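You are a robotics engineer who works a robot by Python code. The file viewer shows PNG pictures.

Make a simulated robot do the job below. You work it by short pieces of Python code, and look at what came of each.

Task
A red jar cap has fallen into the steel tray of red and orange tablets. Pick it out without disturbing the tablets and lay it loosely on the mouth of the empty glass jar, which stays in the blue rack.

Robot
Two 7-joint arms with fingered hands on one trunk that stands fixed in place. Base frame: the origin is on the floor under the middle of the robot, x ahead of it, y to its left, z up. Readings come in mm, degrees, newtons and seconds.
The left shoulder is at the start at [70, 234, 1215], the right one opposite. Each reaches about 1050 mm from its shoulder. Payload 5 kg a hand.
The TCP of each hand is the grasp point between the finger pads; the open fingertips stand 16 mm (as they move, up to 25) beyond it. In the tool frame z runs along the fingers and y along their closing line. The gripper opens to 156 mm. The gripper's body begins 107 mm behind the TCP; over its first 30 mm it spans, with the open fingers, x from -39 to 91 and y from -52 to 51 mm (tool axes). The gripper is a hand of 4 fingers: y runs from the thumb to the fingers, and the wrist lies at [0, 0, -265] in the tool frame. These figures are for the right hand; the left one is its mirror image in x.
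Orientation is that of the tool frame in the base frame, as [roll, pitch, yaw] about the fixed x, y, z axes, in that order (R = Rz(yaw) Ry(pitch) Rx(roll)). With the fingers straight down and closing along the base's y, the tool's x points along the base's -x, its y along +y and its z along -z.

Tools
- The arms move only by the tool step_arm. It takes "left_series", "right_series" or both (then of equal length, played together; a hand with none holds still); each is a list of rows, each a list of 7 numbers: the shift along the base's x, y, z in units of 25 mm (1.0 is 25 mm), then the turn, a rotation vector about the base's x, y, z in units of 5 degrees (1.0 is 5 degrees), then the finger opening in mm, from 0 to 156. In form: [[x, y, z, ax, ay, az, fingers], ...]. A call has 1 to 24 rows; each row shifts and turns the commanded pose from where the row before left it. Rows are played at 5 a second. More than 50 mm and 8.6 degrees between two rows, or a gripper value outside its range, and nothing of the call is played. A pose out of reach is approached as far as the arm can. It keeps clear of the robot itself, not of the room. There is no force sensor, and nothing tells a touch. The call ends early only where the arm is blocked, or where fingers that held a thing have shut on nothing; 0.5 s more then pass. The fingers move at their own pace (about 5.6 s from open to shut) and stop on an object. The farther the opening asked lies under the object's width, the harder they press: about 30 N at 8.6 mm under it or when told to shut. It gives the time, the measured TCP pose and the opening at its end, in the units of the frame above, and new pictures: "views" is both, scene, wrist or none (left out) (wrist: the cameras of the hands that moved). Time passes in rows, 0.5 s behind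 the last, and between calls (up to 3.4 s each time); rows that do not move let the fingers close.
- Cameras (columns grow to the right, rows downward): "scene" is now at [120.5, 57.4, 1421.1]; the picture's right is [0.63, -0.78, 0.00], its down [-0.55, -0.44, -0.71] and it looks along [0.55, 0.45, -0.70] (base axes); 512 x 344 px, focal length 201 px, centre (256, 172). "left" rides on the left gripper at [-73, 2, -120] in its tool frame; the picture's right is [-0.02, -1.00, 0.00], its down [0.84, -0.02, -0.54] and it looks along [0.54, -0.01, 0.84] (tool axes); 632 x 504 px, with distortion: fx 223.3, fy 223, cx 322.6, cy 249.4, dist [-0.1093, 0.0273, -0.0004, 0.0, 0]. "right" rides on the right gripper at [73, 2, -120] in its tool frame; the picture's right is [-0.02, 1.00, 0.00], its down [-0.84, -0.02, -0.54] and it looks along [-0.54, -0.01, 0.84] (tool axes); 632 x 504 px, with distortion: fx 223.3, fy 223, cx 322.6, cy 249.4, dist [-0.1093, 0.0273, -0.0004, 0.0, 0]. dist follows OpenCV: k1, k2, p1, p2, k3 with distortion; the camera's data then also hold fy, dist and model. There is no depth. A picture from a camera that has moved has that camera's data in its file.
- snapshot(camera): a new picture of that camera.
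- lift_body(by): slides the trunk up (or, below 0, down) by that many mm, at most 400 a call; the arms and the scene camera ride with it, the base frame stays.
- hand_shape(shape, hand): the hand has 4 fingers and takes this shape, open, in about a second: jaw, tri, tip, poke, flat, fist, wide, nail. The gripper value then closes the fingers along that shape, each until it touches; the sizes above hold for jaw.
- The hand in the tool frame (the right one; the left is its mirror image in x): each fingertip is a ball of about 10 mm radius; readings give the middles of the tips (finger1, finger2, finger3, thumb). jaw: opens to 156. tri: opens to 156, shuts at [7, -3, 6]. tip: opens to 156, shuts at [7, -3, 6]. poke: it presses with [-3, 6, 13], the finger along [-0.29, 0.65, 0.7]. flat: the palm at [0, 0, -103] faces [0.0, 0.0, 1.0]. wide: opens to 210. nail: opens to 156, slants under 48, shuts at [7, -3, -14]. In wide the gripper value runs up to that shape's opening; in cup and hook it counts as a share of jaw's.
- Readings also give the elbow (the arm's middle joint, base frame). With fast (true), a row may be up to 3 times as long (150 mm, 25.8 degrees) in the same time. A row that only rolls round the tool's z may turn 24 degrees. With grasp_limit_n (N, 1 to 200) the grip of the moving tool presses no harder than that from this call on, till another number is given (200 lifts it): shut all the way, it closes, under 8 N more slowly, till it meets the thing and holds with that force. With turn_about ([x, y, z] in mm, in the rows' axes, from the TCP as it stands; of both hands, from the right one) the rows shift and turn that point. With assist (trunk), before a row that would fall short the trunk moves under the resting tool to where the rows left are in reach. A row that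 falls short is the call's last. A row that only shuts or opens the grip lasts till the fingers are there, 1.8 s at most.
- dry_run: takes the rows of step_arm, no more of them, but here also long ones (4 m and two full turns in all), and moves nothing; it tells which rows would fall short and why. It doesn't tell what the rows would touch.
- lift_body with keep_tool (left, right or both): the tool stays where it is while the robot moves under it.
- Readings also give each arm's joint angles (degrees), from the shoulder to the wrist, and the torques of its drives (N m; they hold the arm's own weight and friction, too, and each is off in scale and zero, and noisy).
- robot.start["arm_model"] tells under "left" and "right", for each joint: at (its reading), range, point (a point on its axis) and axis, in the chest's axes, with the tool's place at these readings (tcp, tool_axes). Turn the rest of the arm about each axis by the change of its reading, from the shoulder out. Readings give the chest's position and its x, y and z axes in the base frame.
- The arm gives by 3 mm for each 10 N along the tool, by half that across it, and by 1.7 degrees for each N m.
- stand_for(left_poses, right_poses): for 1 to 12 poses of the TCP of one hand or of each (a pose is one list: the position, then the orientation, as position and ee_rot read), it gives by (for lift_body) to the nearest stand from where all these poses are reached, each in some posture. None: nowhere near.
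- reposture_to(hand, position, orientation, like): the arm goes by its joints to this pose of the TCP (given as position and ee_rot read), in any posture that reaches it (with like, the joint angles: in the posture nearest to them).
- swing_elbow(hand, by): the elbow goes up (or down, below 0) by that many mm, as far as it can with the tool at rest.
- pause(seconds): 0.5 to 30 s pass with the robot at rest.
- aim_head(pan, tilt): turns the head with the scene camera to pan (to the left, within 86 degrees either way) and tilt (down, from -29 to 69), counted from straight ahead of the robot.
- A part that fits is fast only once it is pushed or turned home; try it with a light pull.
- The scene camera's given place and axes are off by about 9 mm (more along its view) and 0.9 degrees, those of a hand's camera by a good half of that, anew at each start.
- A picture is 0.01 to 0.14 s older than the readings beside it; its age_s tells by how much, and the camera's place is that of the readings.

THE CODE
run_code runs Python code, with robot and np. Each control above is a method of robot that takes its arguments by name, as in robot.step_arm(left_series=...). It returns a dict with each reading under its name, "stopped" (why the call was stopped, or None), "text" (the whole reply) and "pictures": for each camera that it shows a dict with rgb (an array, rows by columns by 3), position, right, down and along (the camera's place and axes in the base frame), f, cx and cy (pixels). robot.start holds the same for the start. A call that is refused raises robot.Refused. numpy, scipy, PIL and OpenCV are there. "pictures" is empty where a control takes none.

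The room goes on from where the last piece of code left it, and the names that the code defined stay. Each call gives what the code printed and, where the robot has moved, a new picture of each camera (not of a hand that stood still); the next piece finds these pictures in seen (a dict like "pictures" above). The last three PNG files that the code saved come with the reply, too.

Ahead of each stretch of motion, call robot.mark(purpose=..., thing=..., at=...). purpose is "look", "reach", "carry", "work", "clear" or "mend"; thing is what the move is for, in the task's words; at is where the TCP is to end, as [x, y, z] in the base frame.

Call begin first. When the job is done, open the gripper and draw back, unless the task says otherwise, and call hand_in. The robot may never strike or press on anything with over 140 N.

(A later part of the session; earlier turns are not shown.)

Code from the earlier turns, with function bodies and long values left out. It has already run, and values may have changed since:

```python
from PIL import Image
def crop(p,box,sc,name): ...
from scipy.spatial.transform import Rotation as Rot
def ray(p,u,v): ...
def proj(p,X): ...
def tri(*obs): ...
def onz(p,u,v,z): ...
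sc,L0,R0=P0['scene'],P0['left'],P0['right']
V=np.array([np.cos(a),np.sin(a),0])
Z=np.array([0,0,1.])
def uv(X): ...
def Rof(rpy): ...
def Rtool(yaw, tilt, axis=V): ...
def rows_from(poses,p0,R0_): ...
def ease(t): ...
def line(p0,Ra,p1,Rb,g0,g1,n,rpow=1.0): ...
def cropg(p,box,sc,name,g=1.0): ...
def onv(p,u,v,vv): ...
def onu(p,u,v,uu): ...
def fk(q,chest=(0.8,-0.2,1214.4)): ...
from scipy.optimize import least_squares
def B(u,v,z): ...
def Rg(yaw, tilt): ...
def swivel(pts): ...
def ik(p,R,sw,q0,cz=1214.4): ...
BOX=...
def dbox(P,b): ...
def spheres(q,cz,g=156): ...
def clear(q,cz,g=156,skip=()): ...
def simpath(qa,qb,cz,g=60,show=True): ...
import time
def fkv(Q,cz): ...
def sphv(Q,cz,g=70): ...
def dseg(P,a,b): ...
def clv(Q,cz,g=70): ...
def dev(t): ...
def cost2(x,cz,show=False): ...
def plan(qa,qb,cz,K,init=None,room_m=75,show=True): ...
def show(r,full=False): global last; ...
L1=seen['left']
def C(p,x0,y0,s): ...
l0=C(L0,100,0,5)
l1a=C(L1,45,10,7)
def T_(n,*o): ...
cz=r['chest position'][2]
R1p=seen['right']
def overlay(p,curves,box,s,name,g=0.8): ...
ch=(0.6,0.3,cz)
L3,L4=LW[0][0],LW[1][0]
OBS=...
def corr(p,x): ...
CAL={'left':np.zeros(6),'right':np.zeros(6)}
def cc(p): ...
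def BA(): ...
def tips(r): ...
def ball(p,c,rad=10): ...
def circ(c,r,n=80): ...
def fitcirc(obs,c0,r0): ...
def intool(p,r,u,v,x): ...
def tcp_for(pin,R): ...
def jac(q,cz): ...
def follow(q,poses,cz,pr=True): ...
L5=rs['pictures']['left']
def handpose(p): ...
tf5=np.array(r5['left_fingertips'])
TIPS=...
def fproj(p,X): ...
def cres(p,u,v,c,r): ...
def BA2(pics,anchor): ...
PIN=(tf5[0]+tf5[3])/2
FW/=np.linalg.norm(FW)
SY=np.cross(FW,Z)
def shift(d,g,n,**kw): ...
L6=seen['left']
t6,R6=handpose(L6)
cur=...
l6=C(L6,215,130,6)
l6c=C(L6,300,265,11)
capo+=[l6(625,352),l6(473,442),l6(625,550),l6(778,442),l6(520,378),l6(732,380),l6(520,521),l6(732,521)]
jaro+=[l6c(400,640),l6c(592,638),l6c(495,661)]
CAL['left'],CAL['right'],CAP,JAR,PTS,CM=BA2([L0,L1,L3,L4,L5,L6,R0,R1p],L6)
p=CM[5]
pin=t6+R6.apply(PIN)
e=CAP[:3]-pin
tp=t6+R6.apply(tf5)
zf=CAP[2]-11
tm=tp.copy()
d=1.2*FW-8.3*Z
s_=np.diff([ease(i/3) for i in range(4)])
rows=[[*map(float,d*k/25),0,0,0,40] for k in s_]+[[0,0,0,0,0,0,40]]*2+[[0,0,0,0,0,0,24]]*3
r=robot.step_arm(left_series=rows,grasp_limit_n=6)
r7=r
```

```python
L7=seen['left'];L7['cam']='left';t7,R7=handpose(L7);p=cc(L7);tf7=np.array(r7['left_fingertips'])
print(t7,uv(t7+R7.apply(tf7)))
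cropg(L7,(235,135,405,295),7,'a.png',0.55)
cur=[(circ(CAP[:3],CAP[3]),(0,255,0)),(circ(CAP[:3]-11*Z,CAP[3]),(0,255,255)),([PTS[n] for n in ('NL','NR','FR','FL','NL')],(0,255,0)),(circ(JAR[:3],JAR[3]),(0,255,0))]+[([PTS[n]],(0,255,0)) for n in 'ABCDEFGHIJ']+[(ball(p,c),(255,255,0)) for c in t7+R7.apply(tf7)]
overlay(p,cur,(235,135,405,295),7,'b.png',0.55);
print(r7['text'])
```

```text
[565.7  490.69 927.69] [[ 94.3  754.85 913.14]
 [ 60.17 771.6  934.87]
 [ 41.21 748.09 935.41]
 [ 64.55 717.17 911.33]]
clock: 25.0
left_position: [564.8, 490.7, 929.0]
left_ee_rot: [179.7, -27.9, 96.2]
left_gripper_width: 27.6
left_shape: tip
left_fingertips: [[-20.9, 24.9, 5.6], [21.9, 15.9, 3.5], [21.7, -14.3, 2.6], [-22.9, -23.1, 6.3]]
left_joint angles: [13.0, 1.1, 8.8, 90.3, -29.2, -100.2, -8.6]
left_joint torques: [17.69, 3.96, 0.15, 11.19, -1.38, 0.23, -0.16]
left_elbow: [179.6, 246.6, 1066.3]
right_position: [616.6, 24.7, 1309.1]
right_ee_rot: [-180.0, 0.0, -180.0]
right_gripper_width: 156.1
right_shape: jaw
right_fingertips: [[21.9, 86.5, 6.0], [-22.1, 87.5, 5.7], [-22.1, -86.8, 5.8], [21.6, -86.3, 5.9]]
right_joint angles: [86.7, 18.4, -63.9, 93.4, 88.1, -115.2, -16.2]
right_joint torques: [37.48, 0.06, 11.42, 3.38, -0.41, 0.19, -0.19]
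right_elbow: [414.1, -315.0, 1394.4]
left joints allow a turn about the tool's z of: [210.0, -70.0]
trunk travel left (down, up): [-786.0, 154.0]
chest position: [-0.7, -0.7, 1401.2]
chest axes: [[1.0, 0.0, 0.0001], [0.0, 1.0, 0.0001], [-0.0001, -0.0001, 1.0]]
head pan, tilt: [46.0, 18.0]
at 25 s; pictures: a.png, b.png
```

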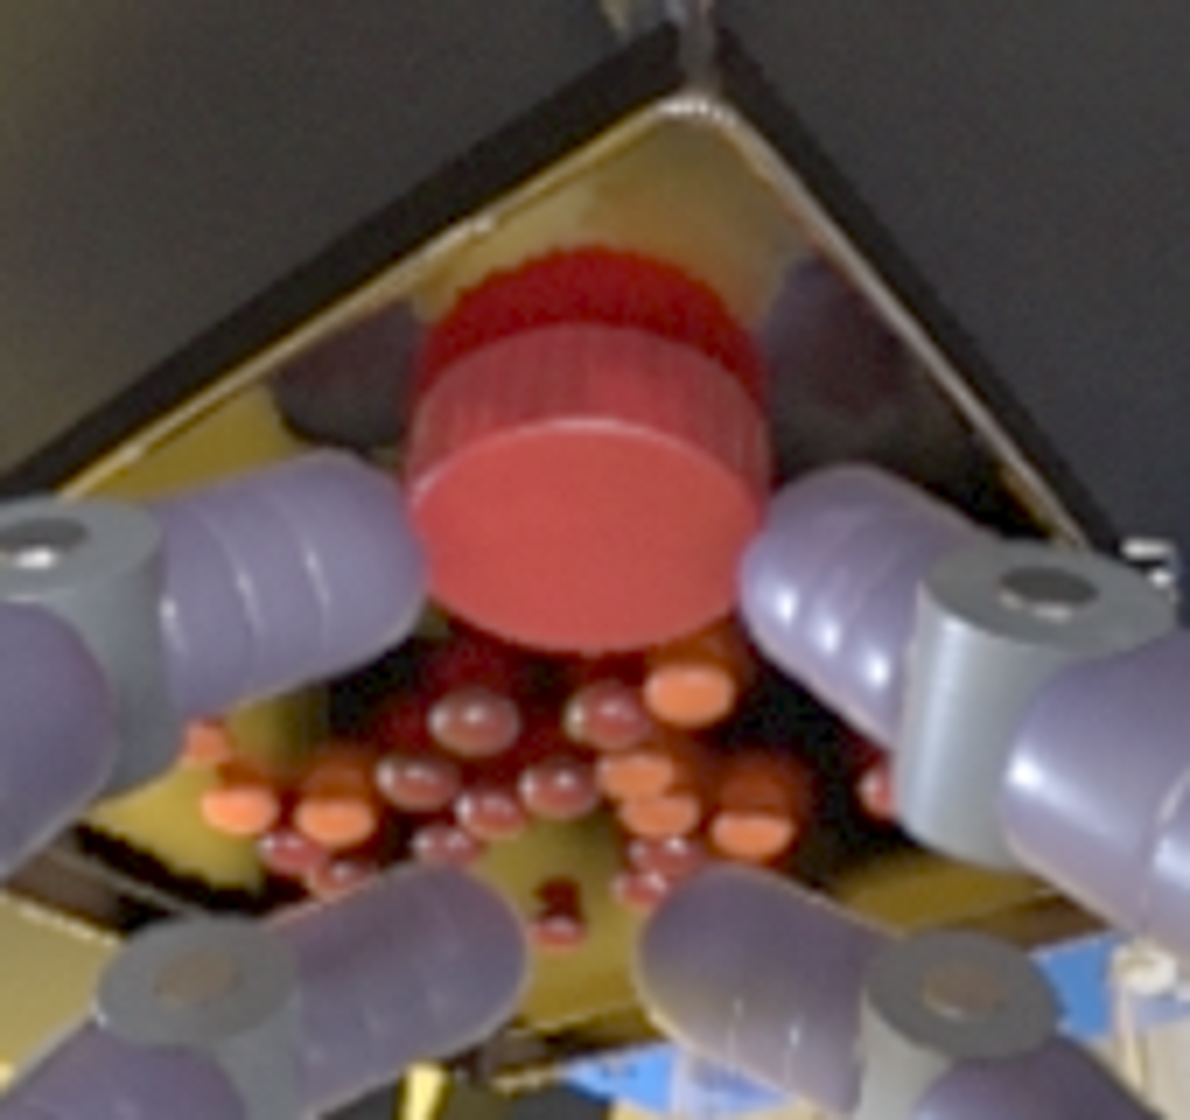

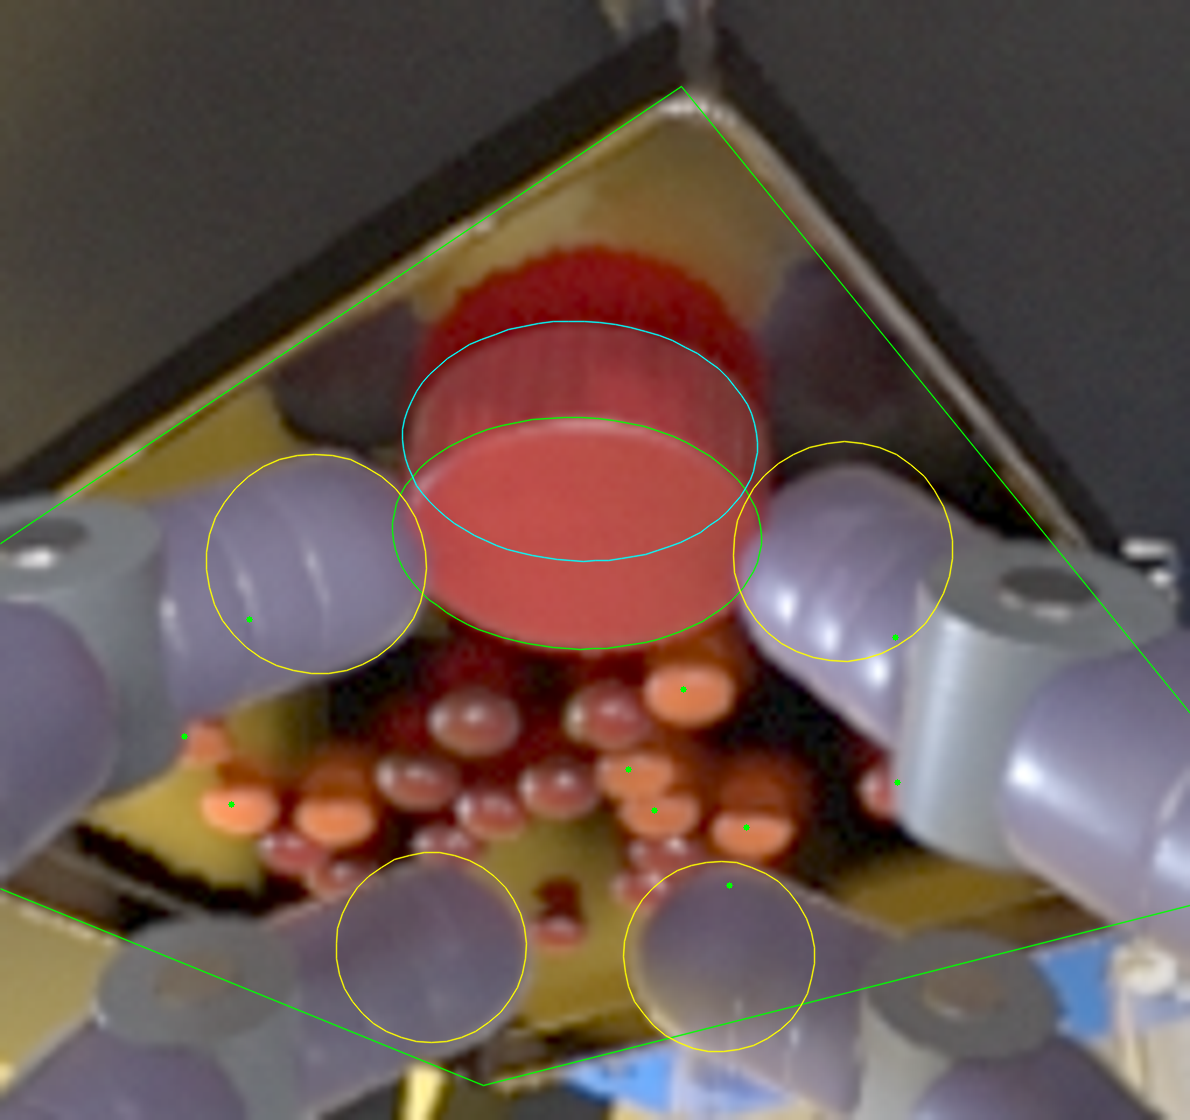

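```python
robot.mark(purpose="carry",thing="red jar cap",at=tcp_for(JAR[:3]+10*Z,R7).round(1).tolist())
r=shift(20*Z,24,5);show(r);r8=r
L8=robot.snapshot(camera='left')['pictures']['left'];L8['cam']='left'
cropg(L8,(235,115,405,275),7,'a.png',0.55)
```

```text
stopped None
clock 26.3
left_position [565.3, 492.6, 946.9]
left_ee_rot [179.7, -27.9, 96.2]
left_gripper_width 25.9
left_fingertips [[-21.8, 25.2, 5.8], [22.1, 20.1, 5.0], [22.2, -19.0, 5.0], [-22.5, -23.8, 7.2]]
left_joint angles [13.7, 1.3, 8.7, 92.1, -29.5, -102.4, -9.9]
left_joint torques [20.04, 5.59, -0.29, 11.68, -1.88, 0.05, -0.19]
chest position [-0.4, -0.4, 1401.2]
uv [ 64.45 747.04 946.9 ] elbow [ -39.1   308.25 1066.2 ] sw -4 [(8, 'tray', 'finger'), (60, 'table', 'finger'), (163, 'leg', 'elbow')]
at 26 s; pictures: scene, left, a.png
```

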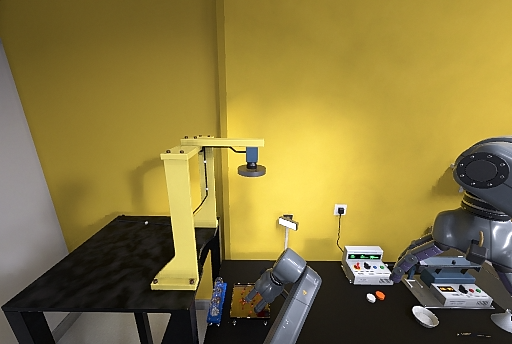

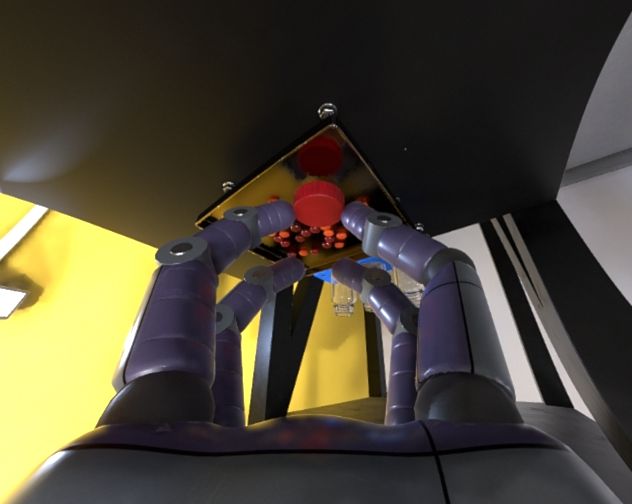

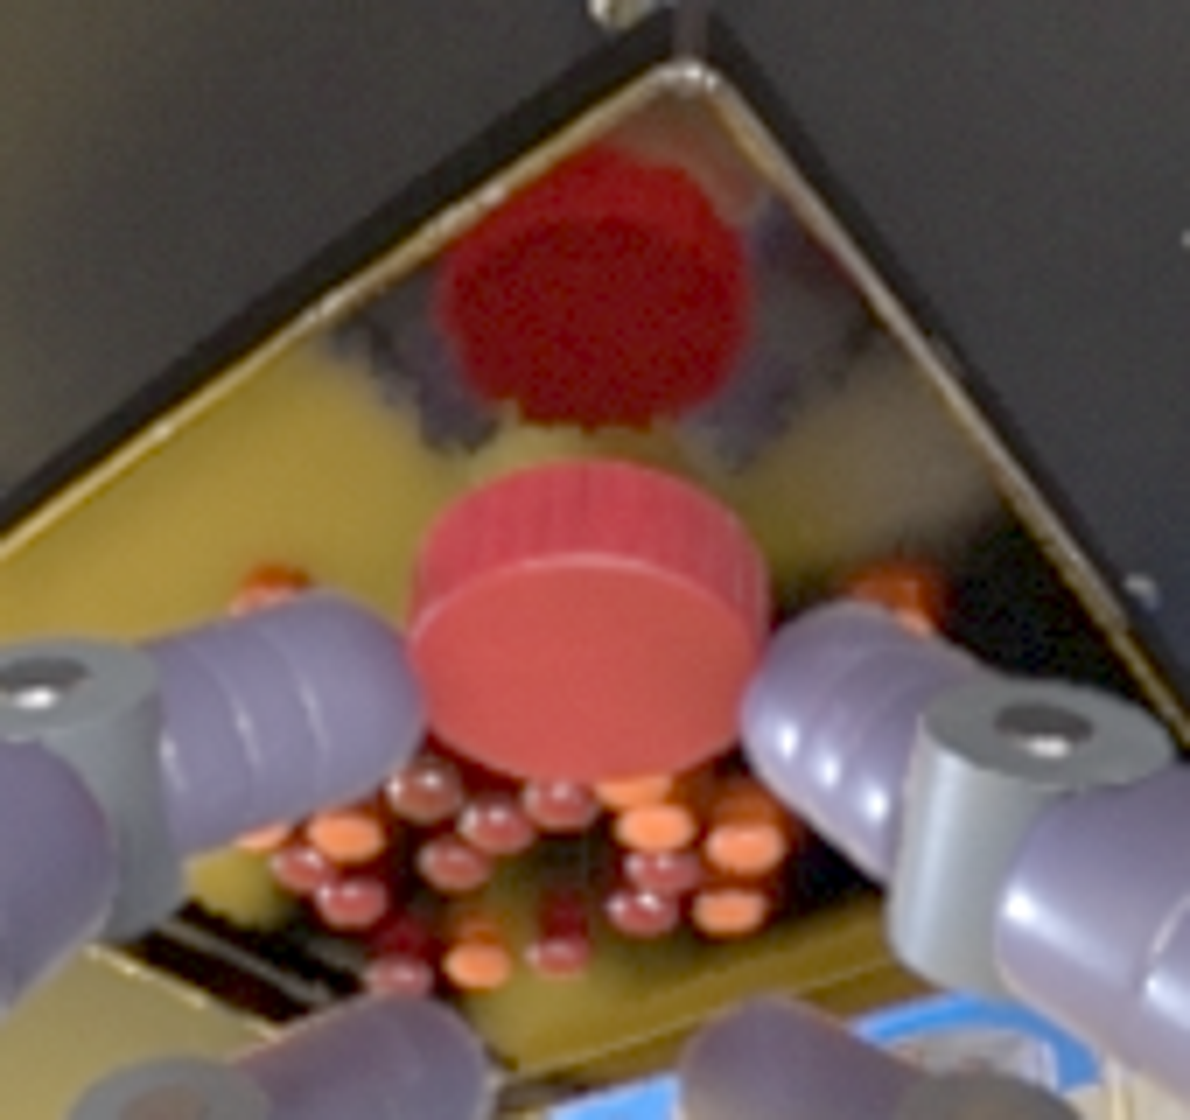

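```python
r=robot.pause(seconds=2);show(r);r9=r
L9=robot.snapshot(camera='left')['pictures']['left'];L9['cam']='left'
Image.fromarray(np.hstack([overlay(p,[],(275,165,365,240),7,None,0.6) for p in (L8,L9)])).save('a.png')
for p in (L8,L9):
    A=np.asarray(p['rgb'],float);red=(A[...,0]-A[...,1])[176:232,314:324].mean(1);print(red.round().astype(int).tolist())
t9,R9=handpose(L9)
BOX['sidetop']=([-800,560,1108],[-122,705,1130]);BOX['sidetop2']=([-800,705,1108],[-142,860,1130]);BOX['sidetop3']=([-800,850,1108],[-122,1100,1130]);BOX['leg']=([-190,560,0],[-122,615,1120]);BOX['pbase']=([-282,615,1122],[-122,660,1152]);BOX['pillar']=([-205,638,1127],[-121,660,1530])
for yaw in (96,104):
    Rj=Rg(yaw,28);pj=tcp_for(JAR[:3]+32*Z,Rj);print(yaw)
    qj=follow(r9['left_joint angles'],line(t9,R9,pj,Rj,30,30,9),cz);print(uv(fk(qj,ch)[2][3:6]))
```

```text
stopped None
clock 28.3
left_position [565.6, 492.5, 946.9]
left_ee_rot [179.7, -27.9, 96.2]
left_gripper_width 25.9
left_fingertips [[-21.8, 25.2, 5.8], [22.1, 20.1, 5.0], [22.2, -19.0, 5.0], [-22.5, -23.8, 7.2]]
left_joint angles [13.7, 1.3, 8.7, 92.0, -29.5, -102.4, -9.9]
left_joint torques [19.47, 4.94, 0.02, 12.08, -1.78, 0.13, -0.2]
chest position [-0.3, -0.5, 1401.2]
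uv [ 64.74 747.17 946.9 ] elbow [ -39.1   308.25 1066.2 ] sw -4 [(7, 'tray', 'finger'), (59, 'table', 'finger'), (163, 'leg', 'elbow')]
[32, 27, 27, 35, 59, 90, 111, 118, 119, 120, 121, 123, 124, 125, 124, 125, 125, 124, 121, 120, 120, 121, 121, 121, 121, 122, 122, 122, 123, 124, 125, 126, 126, 127, 126, 126, 125, 125, 127, 127, 127, 127, 128, 127, 127, 126, 127, 127, 126, 122, 114, 103, 94, 85, 76, 63]
[29, 25, 25, 32, 54, 82, 100, 107, 109, 110, 111, 112, 113, 114, 114, 114, 113, 112, 110, 110, 110, 110, 110, 111, 111, 111, 111, 111, 112, 112, 113, 115, 115, 115, 115, 115, 114, 115, 115, 116, 116, 116, 116, 116, 116, 115, 115, 115, 114, 110, 101, 90, 82, 76, 69, 59]
96
[  14.    5.   13.   93.  -27. -102.  -14.] -1 [(100, 'tray', 'cam'), (130, 'leg', 'elbow'), (132, 'sidetop', 'elbow')]
[  14.   11.   20.   93.  -22. -101.  -21.] 2 [(66, 'leg', 'elbow'), (67, 'sidetop', 'elbow'), (72, 'sidetop2', 'palm')]
[  15.   15.   24.   91.  -19. -100.  -25.] 4 [(20, 'sidetop3', 'palm'), (26, 'sidetop2', 'palm'), (31, 'leg', 'elbow')]
[[-102.29  372.29 1085.03]
 [ -54.81  501.94 1101.88]
 [ -13.97  764.24 1231.4 ]]
104
[  14.    4.   13.   92.  -27. -103.  -12.] -2 [(100, 'tray', 'cam'), (131, 'leg', 'elbow'), (133, 'sidetop', 'elbow')]
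[  16.   11.   20.   90.  -24. -103.  -17.] 1 [(69, 'leg', 'elbow'), (70, 'sidetop', 'elbow'), (73, 'sidetop3', 'palm')]
[  18.   15.   24.   87.  -22. -102.  -19.] 2 [(21, 'sidetop3', 'palm'), (29, 'sidetop2', 'palm'), (35, 'leg', 'elbow')]
[[ -89.01  381.75 1090.52]
 [ -42.67  512.1  1104.98]
 [  -5.14  776.4  1231.4 ]]
at 28 s; pictures: scene, a.png
```

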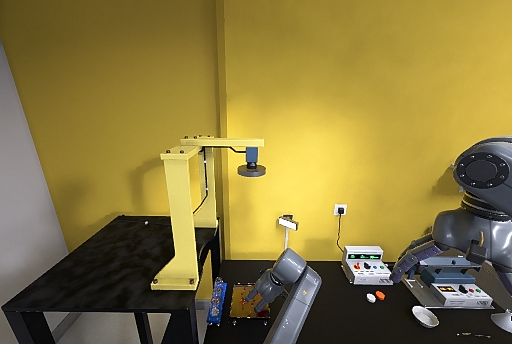

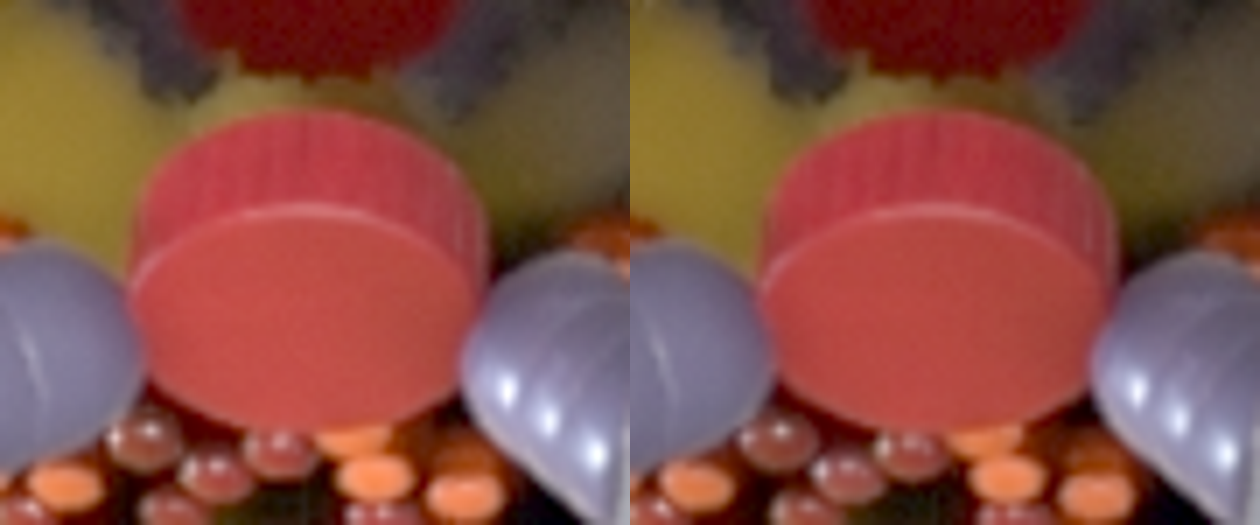

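```python
cropg(L4,(430,160,632,240),6,'a.png',0.6)
Image.fromarray(np.vstack([overlay(L0,[],(0,30,200,130),6,None,0.45),overlay(L1,[],(0,140,200,240),6,None,0.45)])).save('b.png')
cropg(L5,(230,250,632,480),3,'c.png',0.55)
```

```text
at 28 s; pictures: a.png, b.png, c.png
```

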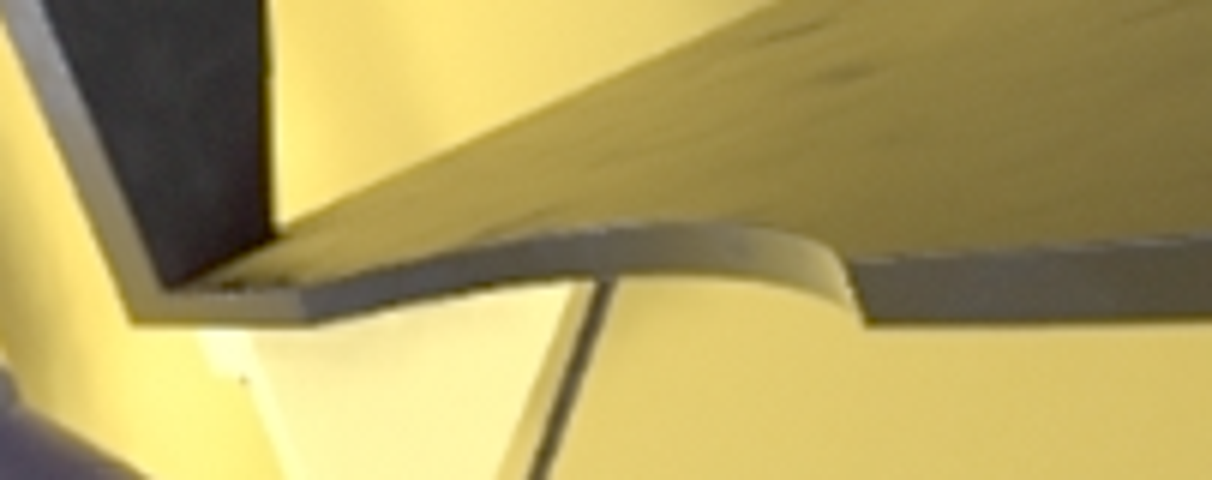

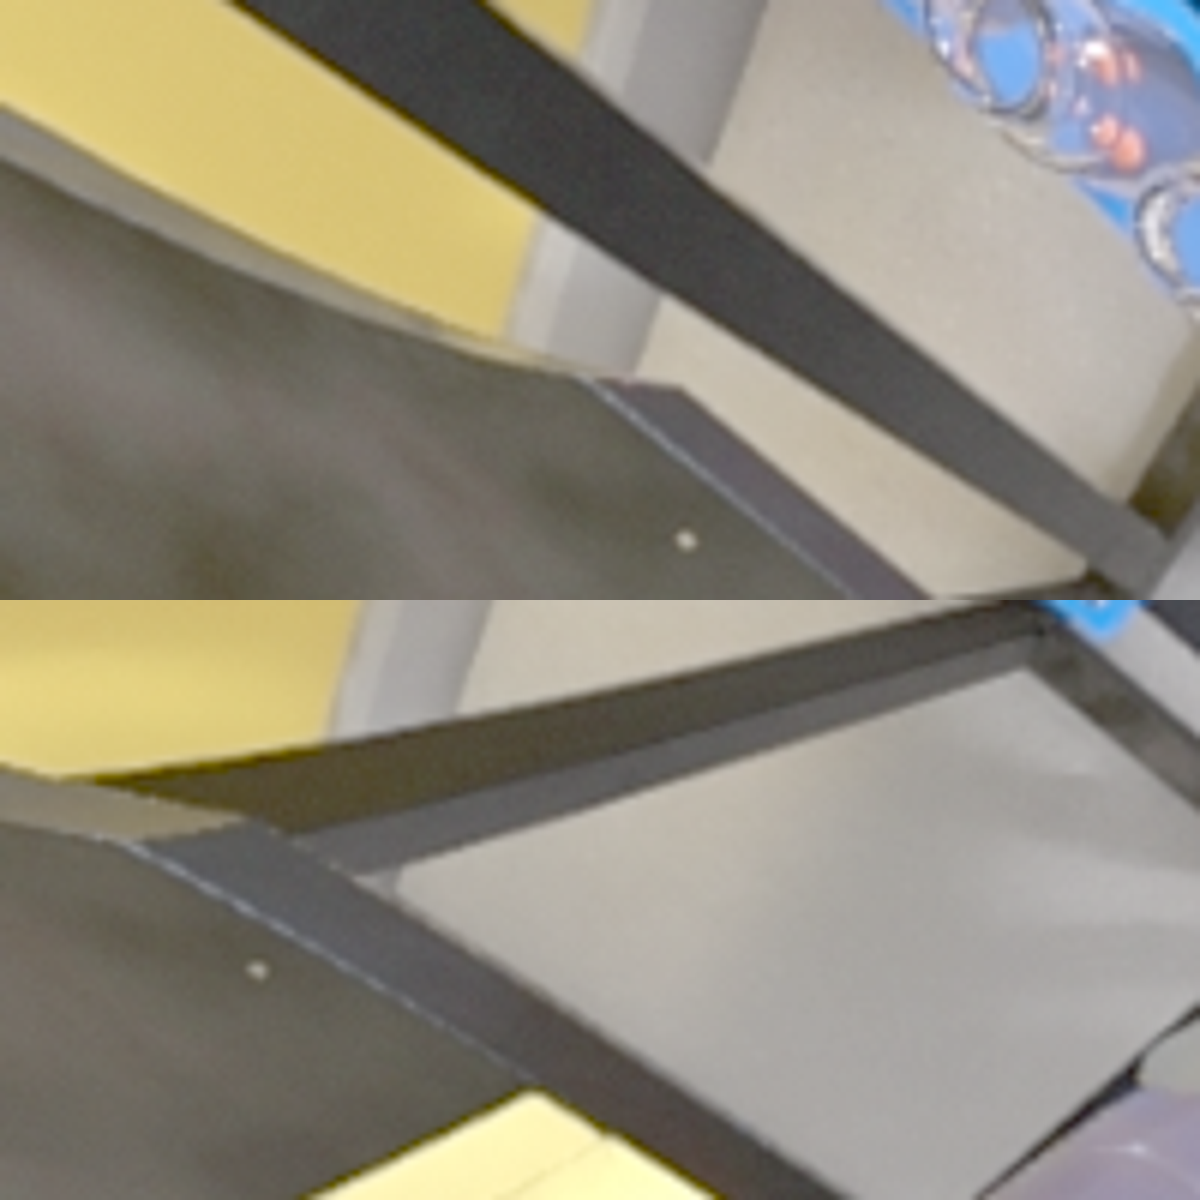

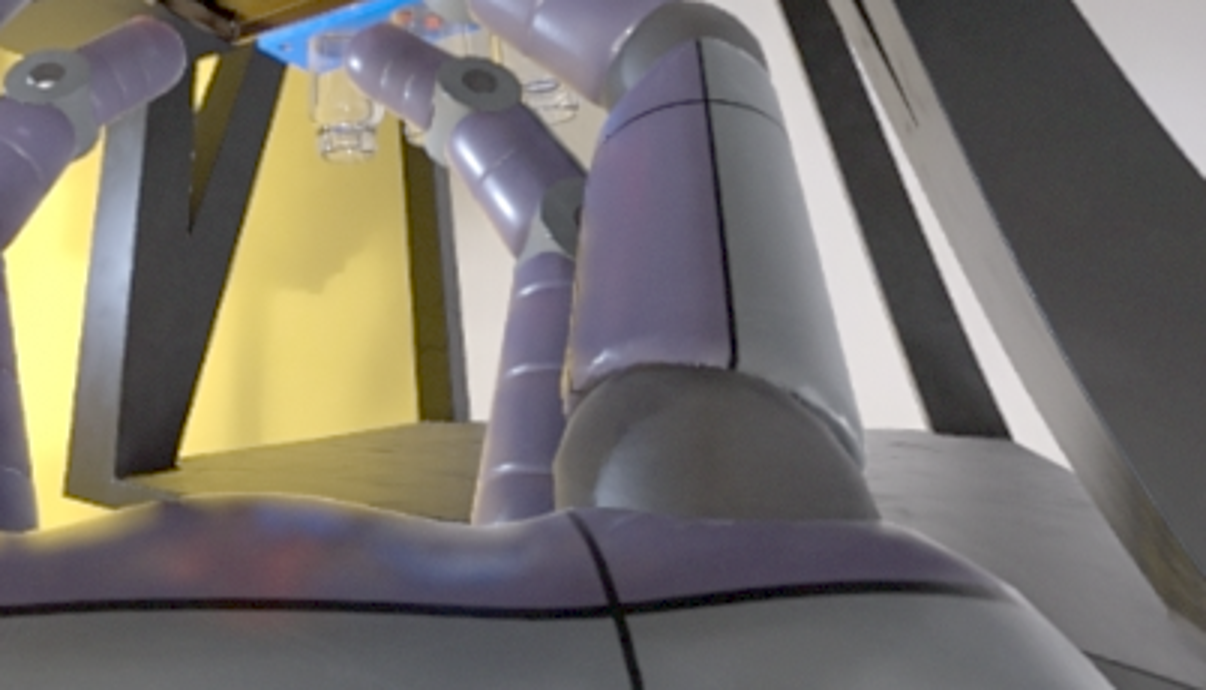

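```python
a0=C(CM[0],0,30,6);a1=C(CM[1],0,40,6);a4=C(CM[3],430,160,6)
Xt=T_('cut near top',a0(585,377),a1(128,845),a4(867,325));Xb=T_('cut near bottom',a0(682,387),a1(250,817),a4(846,261))
edge=np.array([onz(*a4(*q),Xb[2]) for q in [(1212,236),(846,261),(815,240),(760,225),(690,219),(600,226),(500,241),(400,262),(300,288),(165,291)]]);print(uv(edge).round(0))
print('top',[uv(onz(*a0(*q),Xt[2])).round(0) for q in[(450,355),(300,302),(150,235),(0,160)]])
E=np.concatenate([np.linspace(edge[i],edge[i+1],15) for i in range(len(edge)-1)]);E=np.r_[E,E+(Xt[2]-Xb[2])*Z]
for yaw in (96,104,112):
  for h in (3,15,30,45):
    R=Rg(yaw,28);t=tcp_for(JAR[:3]+h*Z,R);Et=R.inv().apply(E-t)
    fing=min(dseg(Et,[22,s*40,-105],[22,s*62,-58]).min() for s in(-1,1))-14
    print(yaw,h,'palm box',dbox(Et,([-39,-55,-165],[42,55,-105])).min().round(),'finger',fing.round())
```

```text
cut near top [-124.9  714.2 1120.6] [0.6, 0.7, 0.1]
cut near bottom [-124.6  714.1 1107. ] [0.4, 0.3, 0.3]
[[-125.  662. 1107.]
 [-125.  714. 1107.]
 [-137.  734. 1107.]
 [-148.  760. 1107.]
 [-157.  789. 1107.]
 [-158.  820. 1107.]
 [-152.  853. 1107.]
 [-141.  884. 1107.]
 [-123.  912. 1107.]
 [-126. 1026. 1107.]]
top [array([-134.,  727., 1121.]), array([-141.,  739., 1121.]), array([-145.,  750., 1121.]), array([-149.,  760., 1121.])]
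96 3 palm box 29.0 finger 43.0
96 15 palm box 25.0 finger 36.0
96 30 palm box 22.0 finger 27.0
96 45 palm box 22.0 finger 18.0
104 3 palm box 34.0 finger 47.0
104 15 palm box 30.0 finger 40.0
104 30 palm box 27.0 finger 31.0
104 45 palm box 27.0 finger 22.0
112 3 palm box 39.0 finger 51.0
112 15 palm box 35.0 finger 44.0
112 30 palm box 32.0 finger 35.0
112 45 palm box 32.0 finger 26.0
at 28 s; pictures: none, as the robot has not moved
```

```python
Rj=Rot.from_euler('z',8,degrees=True)*R9;pj=tcp_for(JAR[:3]+36*Z,Rj)
n=14;poses=line(t9,R9,pj,Rj,24,24,n)
poses=[(np.r_[p[:2],t9[2]+(pj[2]-t9[2])*ease(min(1,(i+1)/9))],R,g) for i,(p,R,g) in enumerate(poses)]
print([uv(p+R.apply(PIN)).round().tolist() for p,R,g in poses])
follow(r9['left_joint angles'],poses,cz)
rows=rows_from(poses,t9,R9)
robot.mark(purpose="carry",thing="red jar cap",at=tcp_for(JAR[:3]+10*Z,Rj).round(1).tolist())
r=robot.step_arm(left_series=rows);show(r);r10=r
```

```text
[[77.0, 738.0, 934.0], [70.0, 742.0, 939.0], [59.0, 748.0, 946.0], [45.0, 755.0, 955.0], [28.0, 764.0, 964.0], [11.0, 774.0, 972.0], [-8.0, 785.0, 979.0], [-27.0, 795.0, 984.0], [-45.0, 805.0, 986.0], [-61.0, 814.0, 986.0], [-75.0, 822.0, 986.0], [-86.0, 828.0, 986.0], [-93.0, 832.0, 986.0], [-96.0, 833.0, 986.0]]
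[  14.    3.   11.   93.  -29. -103.  -12.] -3 [(105, 'tray', 'cam'), (148, 'leg', 'elbow'), (150, 'sidetop', 'elbow')]
[  16.    6.   15.   94.  -27. -105.  -15.] -1 [(113, 'leg', 'elbow'), (114, 'sidetop', 'elbow'), (127, 'tray', 'cam')]
[  17.   11.   20.   92.  -24. -105.  -18.] 0 [(72, 'leg', 'elbow'), (72, 'sidetop', 'elbow'), (78, 'sidetop3', 'palm')]
[  18.   14.   23.   89.  -22. -103.  -19.] 1 [(31, 'sidetop3', 'palm'), (38, 'sidetop2', 'palm'), (42, 'leg', 'elbow')]
[  18.   15.   24.   88.  -22. -103.  -19.] 2 [(20, 'sidetop3', 'palm'), (28, 'sidetop2', 'palm'), (35, 'leg', 'elbow')]
stopped None
clock 31.6
left_position [504.3, 683.5, 1000.1]
left_ee_rot [179.9, -27.7, 104.3]
left_gripper_width 25.4
left_fingertips [[-21.8, 24.0, 7.1], [22.1, 20.1, 5.0], [22.2, -19.0, 5.0], [-22.0, -22.8, 7.8]]
left_joint angles [18.1, 14.8, 24.0, 87.6, -22.1, -102.6, -19.2]
left_joint torques [19.03, 13.65, 1.4, 11.64, -1.69, 0.34, -0.26]
chest position [-0.3, -0.5, 1401.2]
uv [-112.04  841.98 1000.1 ] elbow [ -91.98  382.44 1093.8 ] sw 1 [(19, 'sidetop3', 'palm'), (21, 'sidetop2', 'finger'), (34, 'leg', 'elbow')]
at 32 s; pictures: scene, left
```

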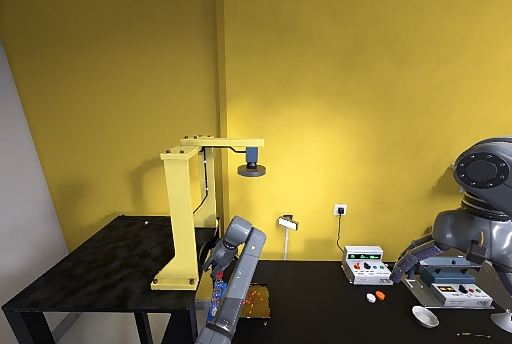

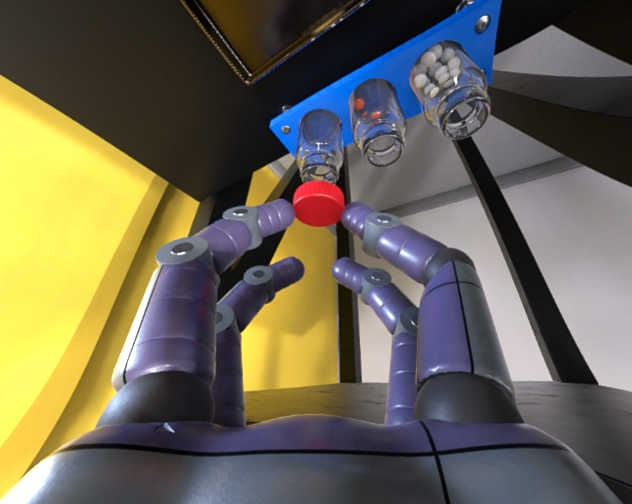

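```python
L10=robot.snapshot(camera='left')['pictures']['left'];L10['cam']='left';sc10=seen['scene']
R10=robot.snapshot(camera='right')['pictures']['right'];R10['cam']='right'
cropg(L10,(262,98,372,232),9,'a.png',0.7)
cropg(L10,(230,0,510,180),4.5,'b.png',0.7)
p=cc(L10)
cur=[([PTS[n] for n in ('FR','FL')],(0,255,0)),(circ(JAR[:3],JAR[3]),(0,255,0)),(circ([*JAR[:2],892],17.5),(0,255,0))]+[([PTS[n]],(0,255,0)) for n in ('s1','s2','s3','rFR','rNL')]
overlay(p,cur,(230,0,510,230),4.5,'c.png',0.7);
```

```text
at 32 s; pictures: a.png, b.png, c.png
```

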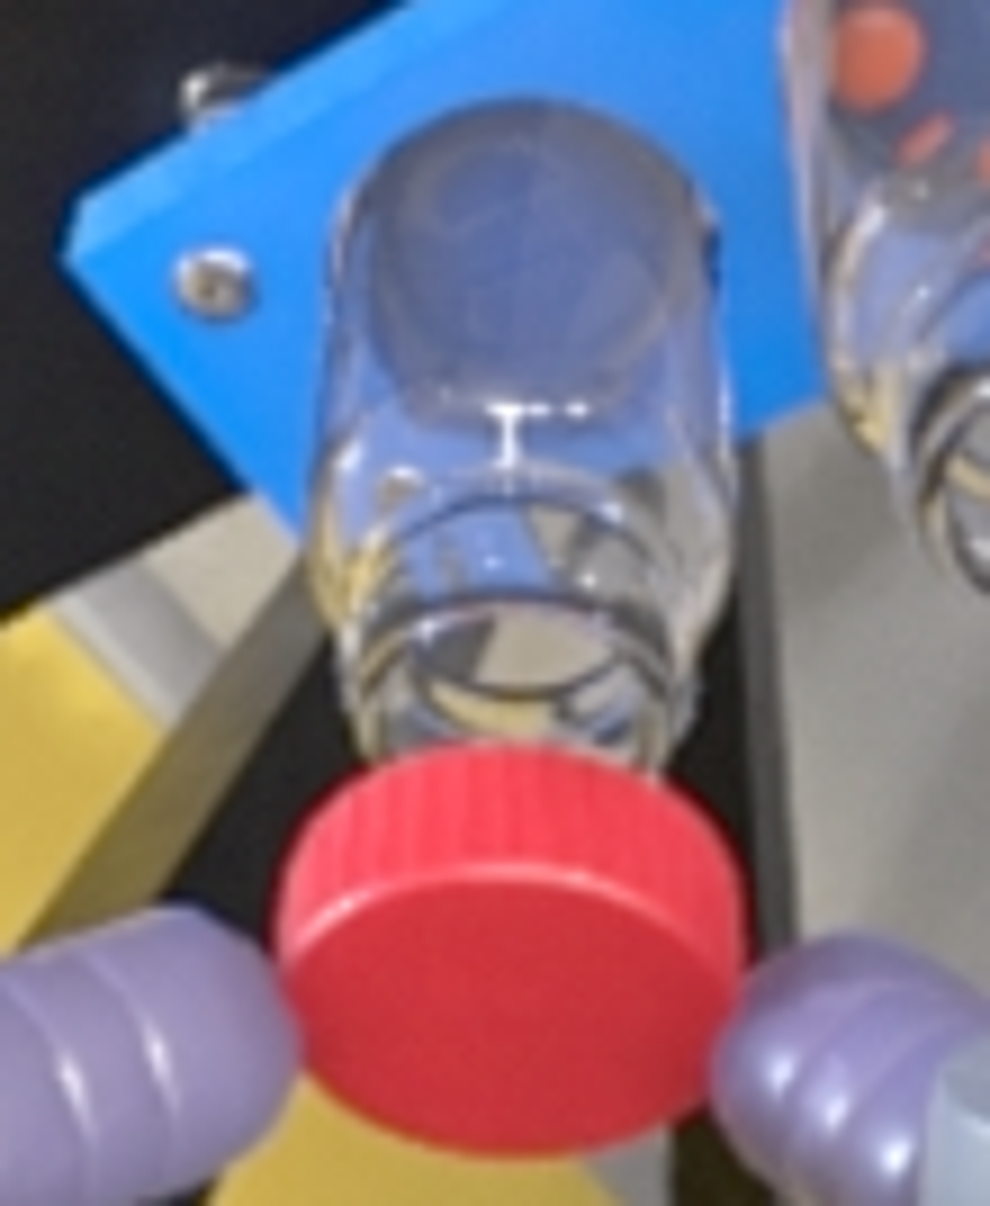

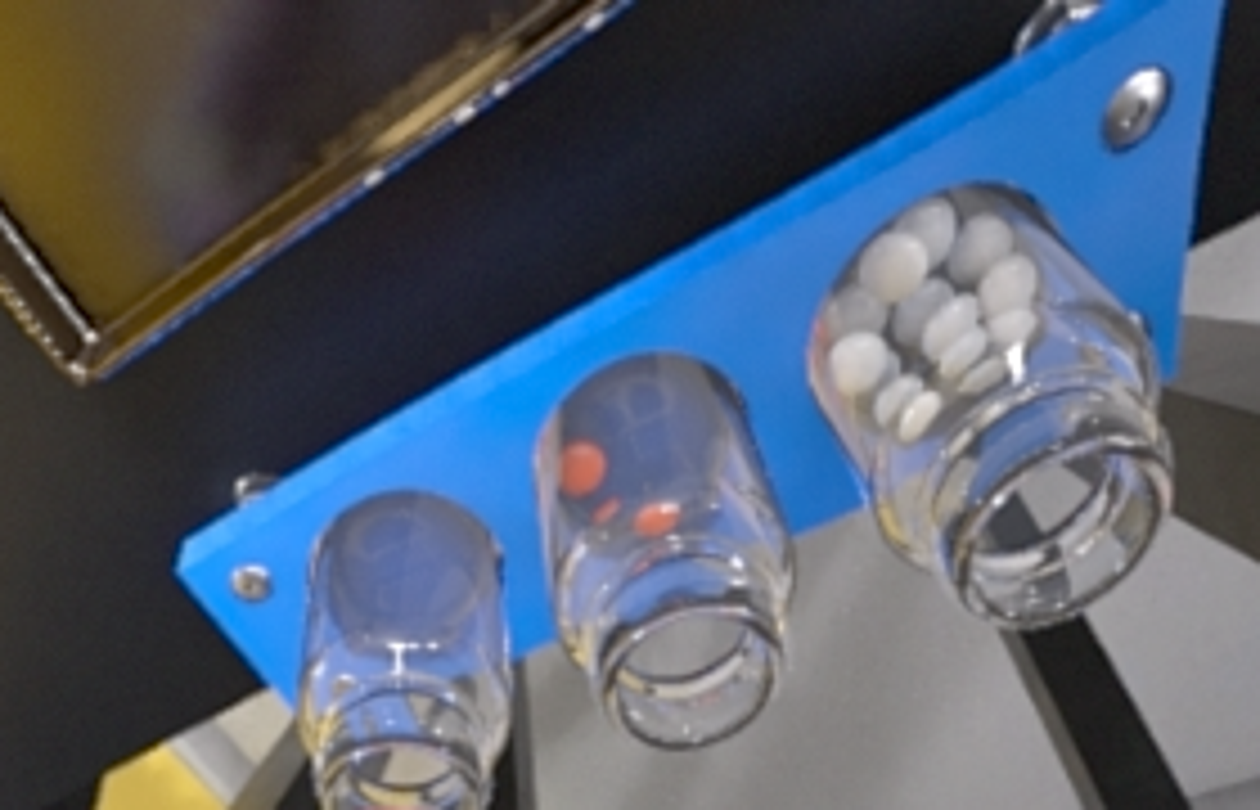

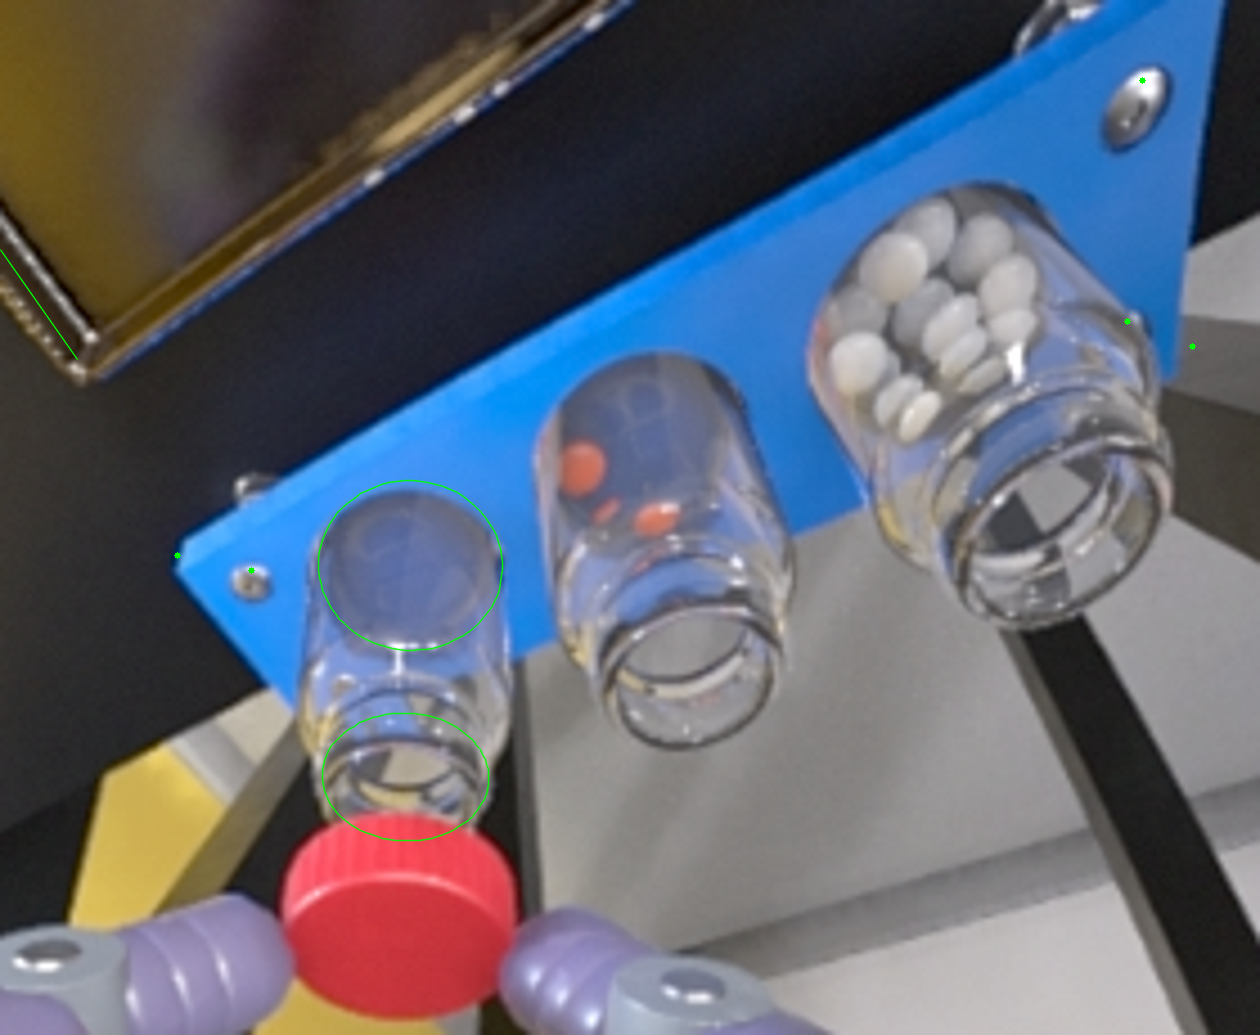

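```python
l10a=C(L10,262,98,9);l10b=C(L10,230,0,4.5)
for n,o in {'FL':l10b(83,383),'rFR':l10a(62,260),'s3':l10a(213,284),'s1':l10b(1135,110),'rNL':l10b(1175,381)}.items(): OBS[n].append(o)
CIR={'cap':capo,
'm3':jaro+[l10a(512,592),l10a(356,735),l10a(673,740),l10a(400,635),l10a(630,637)],
'm2':[l10b(695,601),l10b(605,685),l10b(780,657),l10b(685,751),l10b(630,632),l10b(755,718),l0(268,160),l0(305,110),l0(381,200),l0(345,250),l1a(420,550),l1a(460,503),l1a(558,615),l1a(520,666)],
'm1':[l10b(1100,436),l10b(952,560),l10b(1171,487),l10b(1030,631),l10b(1000,482),l10b(1125,582),l0(446,335),l0(480,289),l0(542,360),l0(508,405),l1a(662,752),l1a(700,709),l1a(779,795),l1a(745,840)],
'b3':[l10a(527,97),l10a(400,142),l10a(650,140),l10a(712,235),l10a(343,215),l1a(445,298),l1a(540,360),l1a(579,455),l0(355,80),l0(320,15)],
'b2':[l10b(660,350),l10b(575,388),l10b(735,385),l1a(690,498),l1a(765,560),l1a(783,630),l0(470,178),l0(509,250)],
'b1':[l10b(980,181),l10b(880,225),l10b(1035,205),l10b(820,310),l1a(972,785),l1a(925,690),l0(643,385),l0(605,315)]}
CI={'cap':CAP.copy()}
for i,dv in ((3,0),(2,48),(1,96)):
    CI['m%d'%i]=np.r_[JAR[:3]-dv*V,13];CI['b%d'%i]=np.r_[(JAR[:3]-dv*V)[:2],892,17.5]
def BA3(pics,anchor):
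    names=list(OBS);cn=list(CIR);n=len(pics);idx={id(p):i for i,p in enumerate(pics)};o=12+6*n;o2=o+4*len(cn)
    X0=np.array([PTS.get(k,tri(*OBS[k])[0]) for k in names])
    def cams(x): return [corr(corr(p,x[:6] if p['cam']=='left' else x[6:12]),x[12+6*i:18+6*i]) for i,p in enumerate(pics)]
    sg=np.concatenate([np.array([.1,.1,.1,.2,.2,.2]) if p is anchor else np.array([1.6,1.6,1.6,.2,.2,.2]) for p in pics])
    def f(x):
        cm=cams(x);c=dict(zip(cn,x[o:o2].reshape(-1,4)));X=x[o2:].reshape(-1,3);res=[];P=dict(zip(names,X))
        for k,Xn in P.items():
            for p,u,v in OBS[k]: res+=list((fproj(cm[idx[id(p)]],Xn)[0]-[u,v])/(0.3 if len(k)==1 else 0.5))
        for (p,u,v),tp in TIPS:
            t,R=handpose(p);res+=list((fproj(corr(p,x[:6]),t+R.apply(tp))[0]-[u,v])/1.0)
        for k in cn: res+=[cres(cm[idx[id(p)]],u,v,c[k][:3],c[k][3])/(0.4 if k=='cap' else 0.6) for p,u,v in CIR[k]]
        f.n=len(res)
        for zs in ([P[k][2] for k in 'BCDEFGHIJ'],[P[k][2] for k in('NL','NR','FR','FL')],[P[k][2] for k in('s1','s2','s3')],[P[k][2] for k in('rNL','rFR')]+[c[k][2] for k in('b1','b2','b3')]):
            res+=list((np.array(zs)-np.mean(zs))/0.3)
        for i in '123': res+=list((c['m'+i][:2]-c['b'+i][:2])/0.6)
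        return np.r_[res,x[:12]/np.tile([4,4,6,.5,.5,.5],2),x[12:o]/sg]
    s=least_squares(f,np.r_[CAL['left'],CAL['right'],np.zeros(6*n),np.ravel([CI[k] for k in cn]),X0.ravel()],loss='soft_l1',x_scale='jac',max_nfev=14)
    x=s.x;sd=np.sqrt(np.diag(np.linalg.inv(s.jac.T@s.jac)))
    print('cal',x[:12],'\npert',x[12:o].reshape(-1,6),'rms',np.sqrt(np.mean(s.fun[:f.n]**2)))
    for i,k in enumerate(cn): print(k,uv(x[o+4*i:o+4*i+3]),x[o+4*i+3].round(2),sd[o+4*i:o+4*i+4])
    return x[:6],x[6:12],dict(zip(cn,x[o:o2].reshape(-1,4))),dict(zip(names,x[o2:].reshape(-1,3))),cams(x)
t_=time.time()
CAL['left'],CAL['right'],CI,PTS,CM=BA3([L0,L1,L3,L4,L5,L6,L10,R0,R1p],L10);print(time.time()-t_)
p=CM[6];overlay(p,[(circ(c[:3],c[3]),(0,255,0)) for k,c in CI.items() if k!='cap']+[([PTS[n]],(0,255,0)) for n in ('s1','s2','s3','rFR','rNL','FL')],(230,0,510,230),4.5,'c.png',0.7);
```

```text
cal [ 2.9  -4.79 -9.29 -0.54  0.04  0.14 -4.35  2.62  3.58 -0.34 -0.07  0.57] 
pert [[-1.2  -0.09 -1.87  0.12 -0.05  0.06]
 [ 0.72  0.8  -1.77 -0.03  0.09 -0.1 ]
 [ 0.8  -0.22 -0.46 -0.02 -0.04  0.09]
 [ 2.06 -2.16 -0.19  0.05  0.02  0.13]
 [ 0.01  0.81  1.83 -0.02 -0.    0.05]
 [ 0.46  0.83  0.89 -0.1  -0.    0.01]
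 [ 0.   -0.02 -0.01  0.1   0.11 -0.19]
 [-0.14  0.5   0.12 -0.05 -0.04  0.09]
 [-0.33 -0.12  0.1   0.    0.03 -0.02]] rms 0.7193718658237668
cap [ 79.68 735.55 912.57] 16.72 [0.81 0.87 1.05 0.11]
m3 [-97.91 834.95 951.54] 13.01 [0.66 1.31 1.08 0.2 ]
m2 [-98.54 787.08 951.29] 12.61 [0.7  1.11 1.13 0.2 ]
m1 [-99.04 738.95 952.02] 12.84 [0.74 0.91 0.95 0.18]
b3 [-97.82 834.87 892.23] 18.53 [0.73 1.36 1.17 0.54]
b2 [-98.54 787.06 892.29] 18.89 [0.78 1.22 1.17 0.73]
b1 [-98.88 738.95 892.22] 18.69 [0.79 1.03 1.17 0.53]
19.281814098358154
at 32 s; pictures: c.png
```

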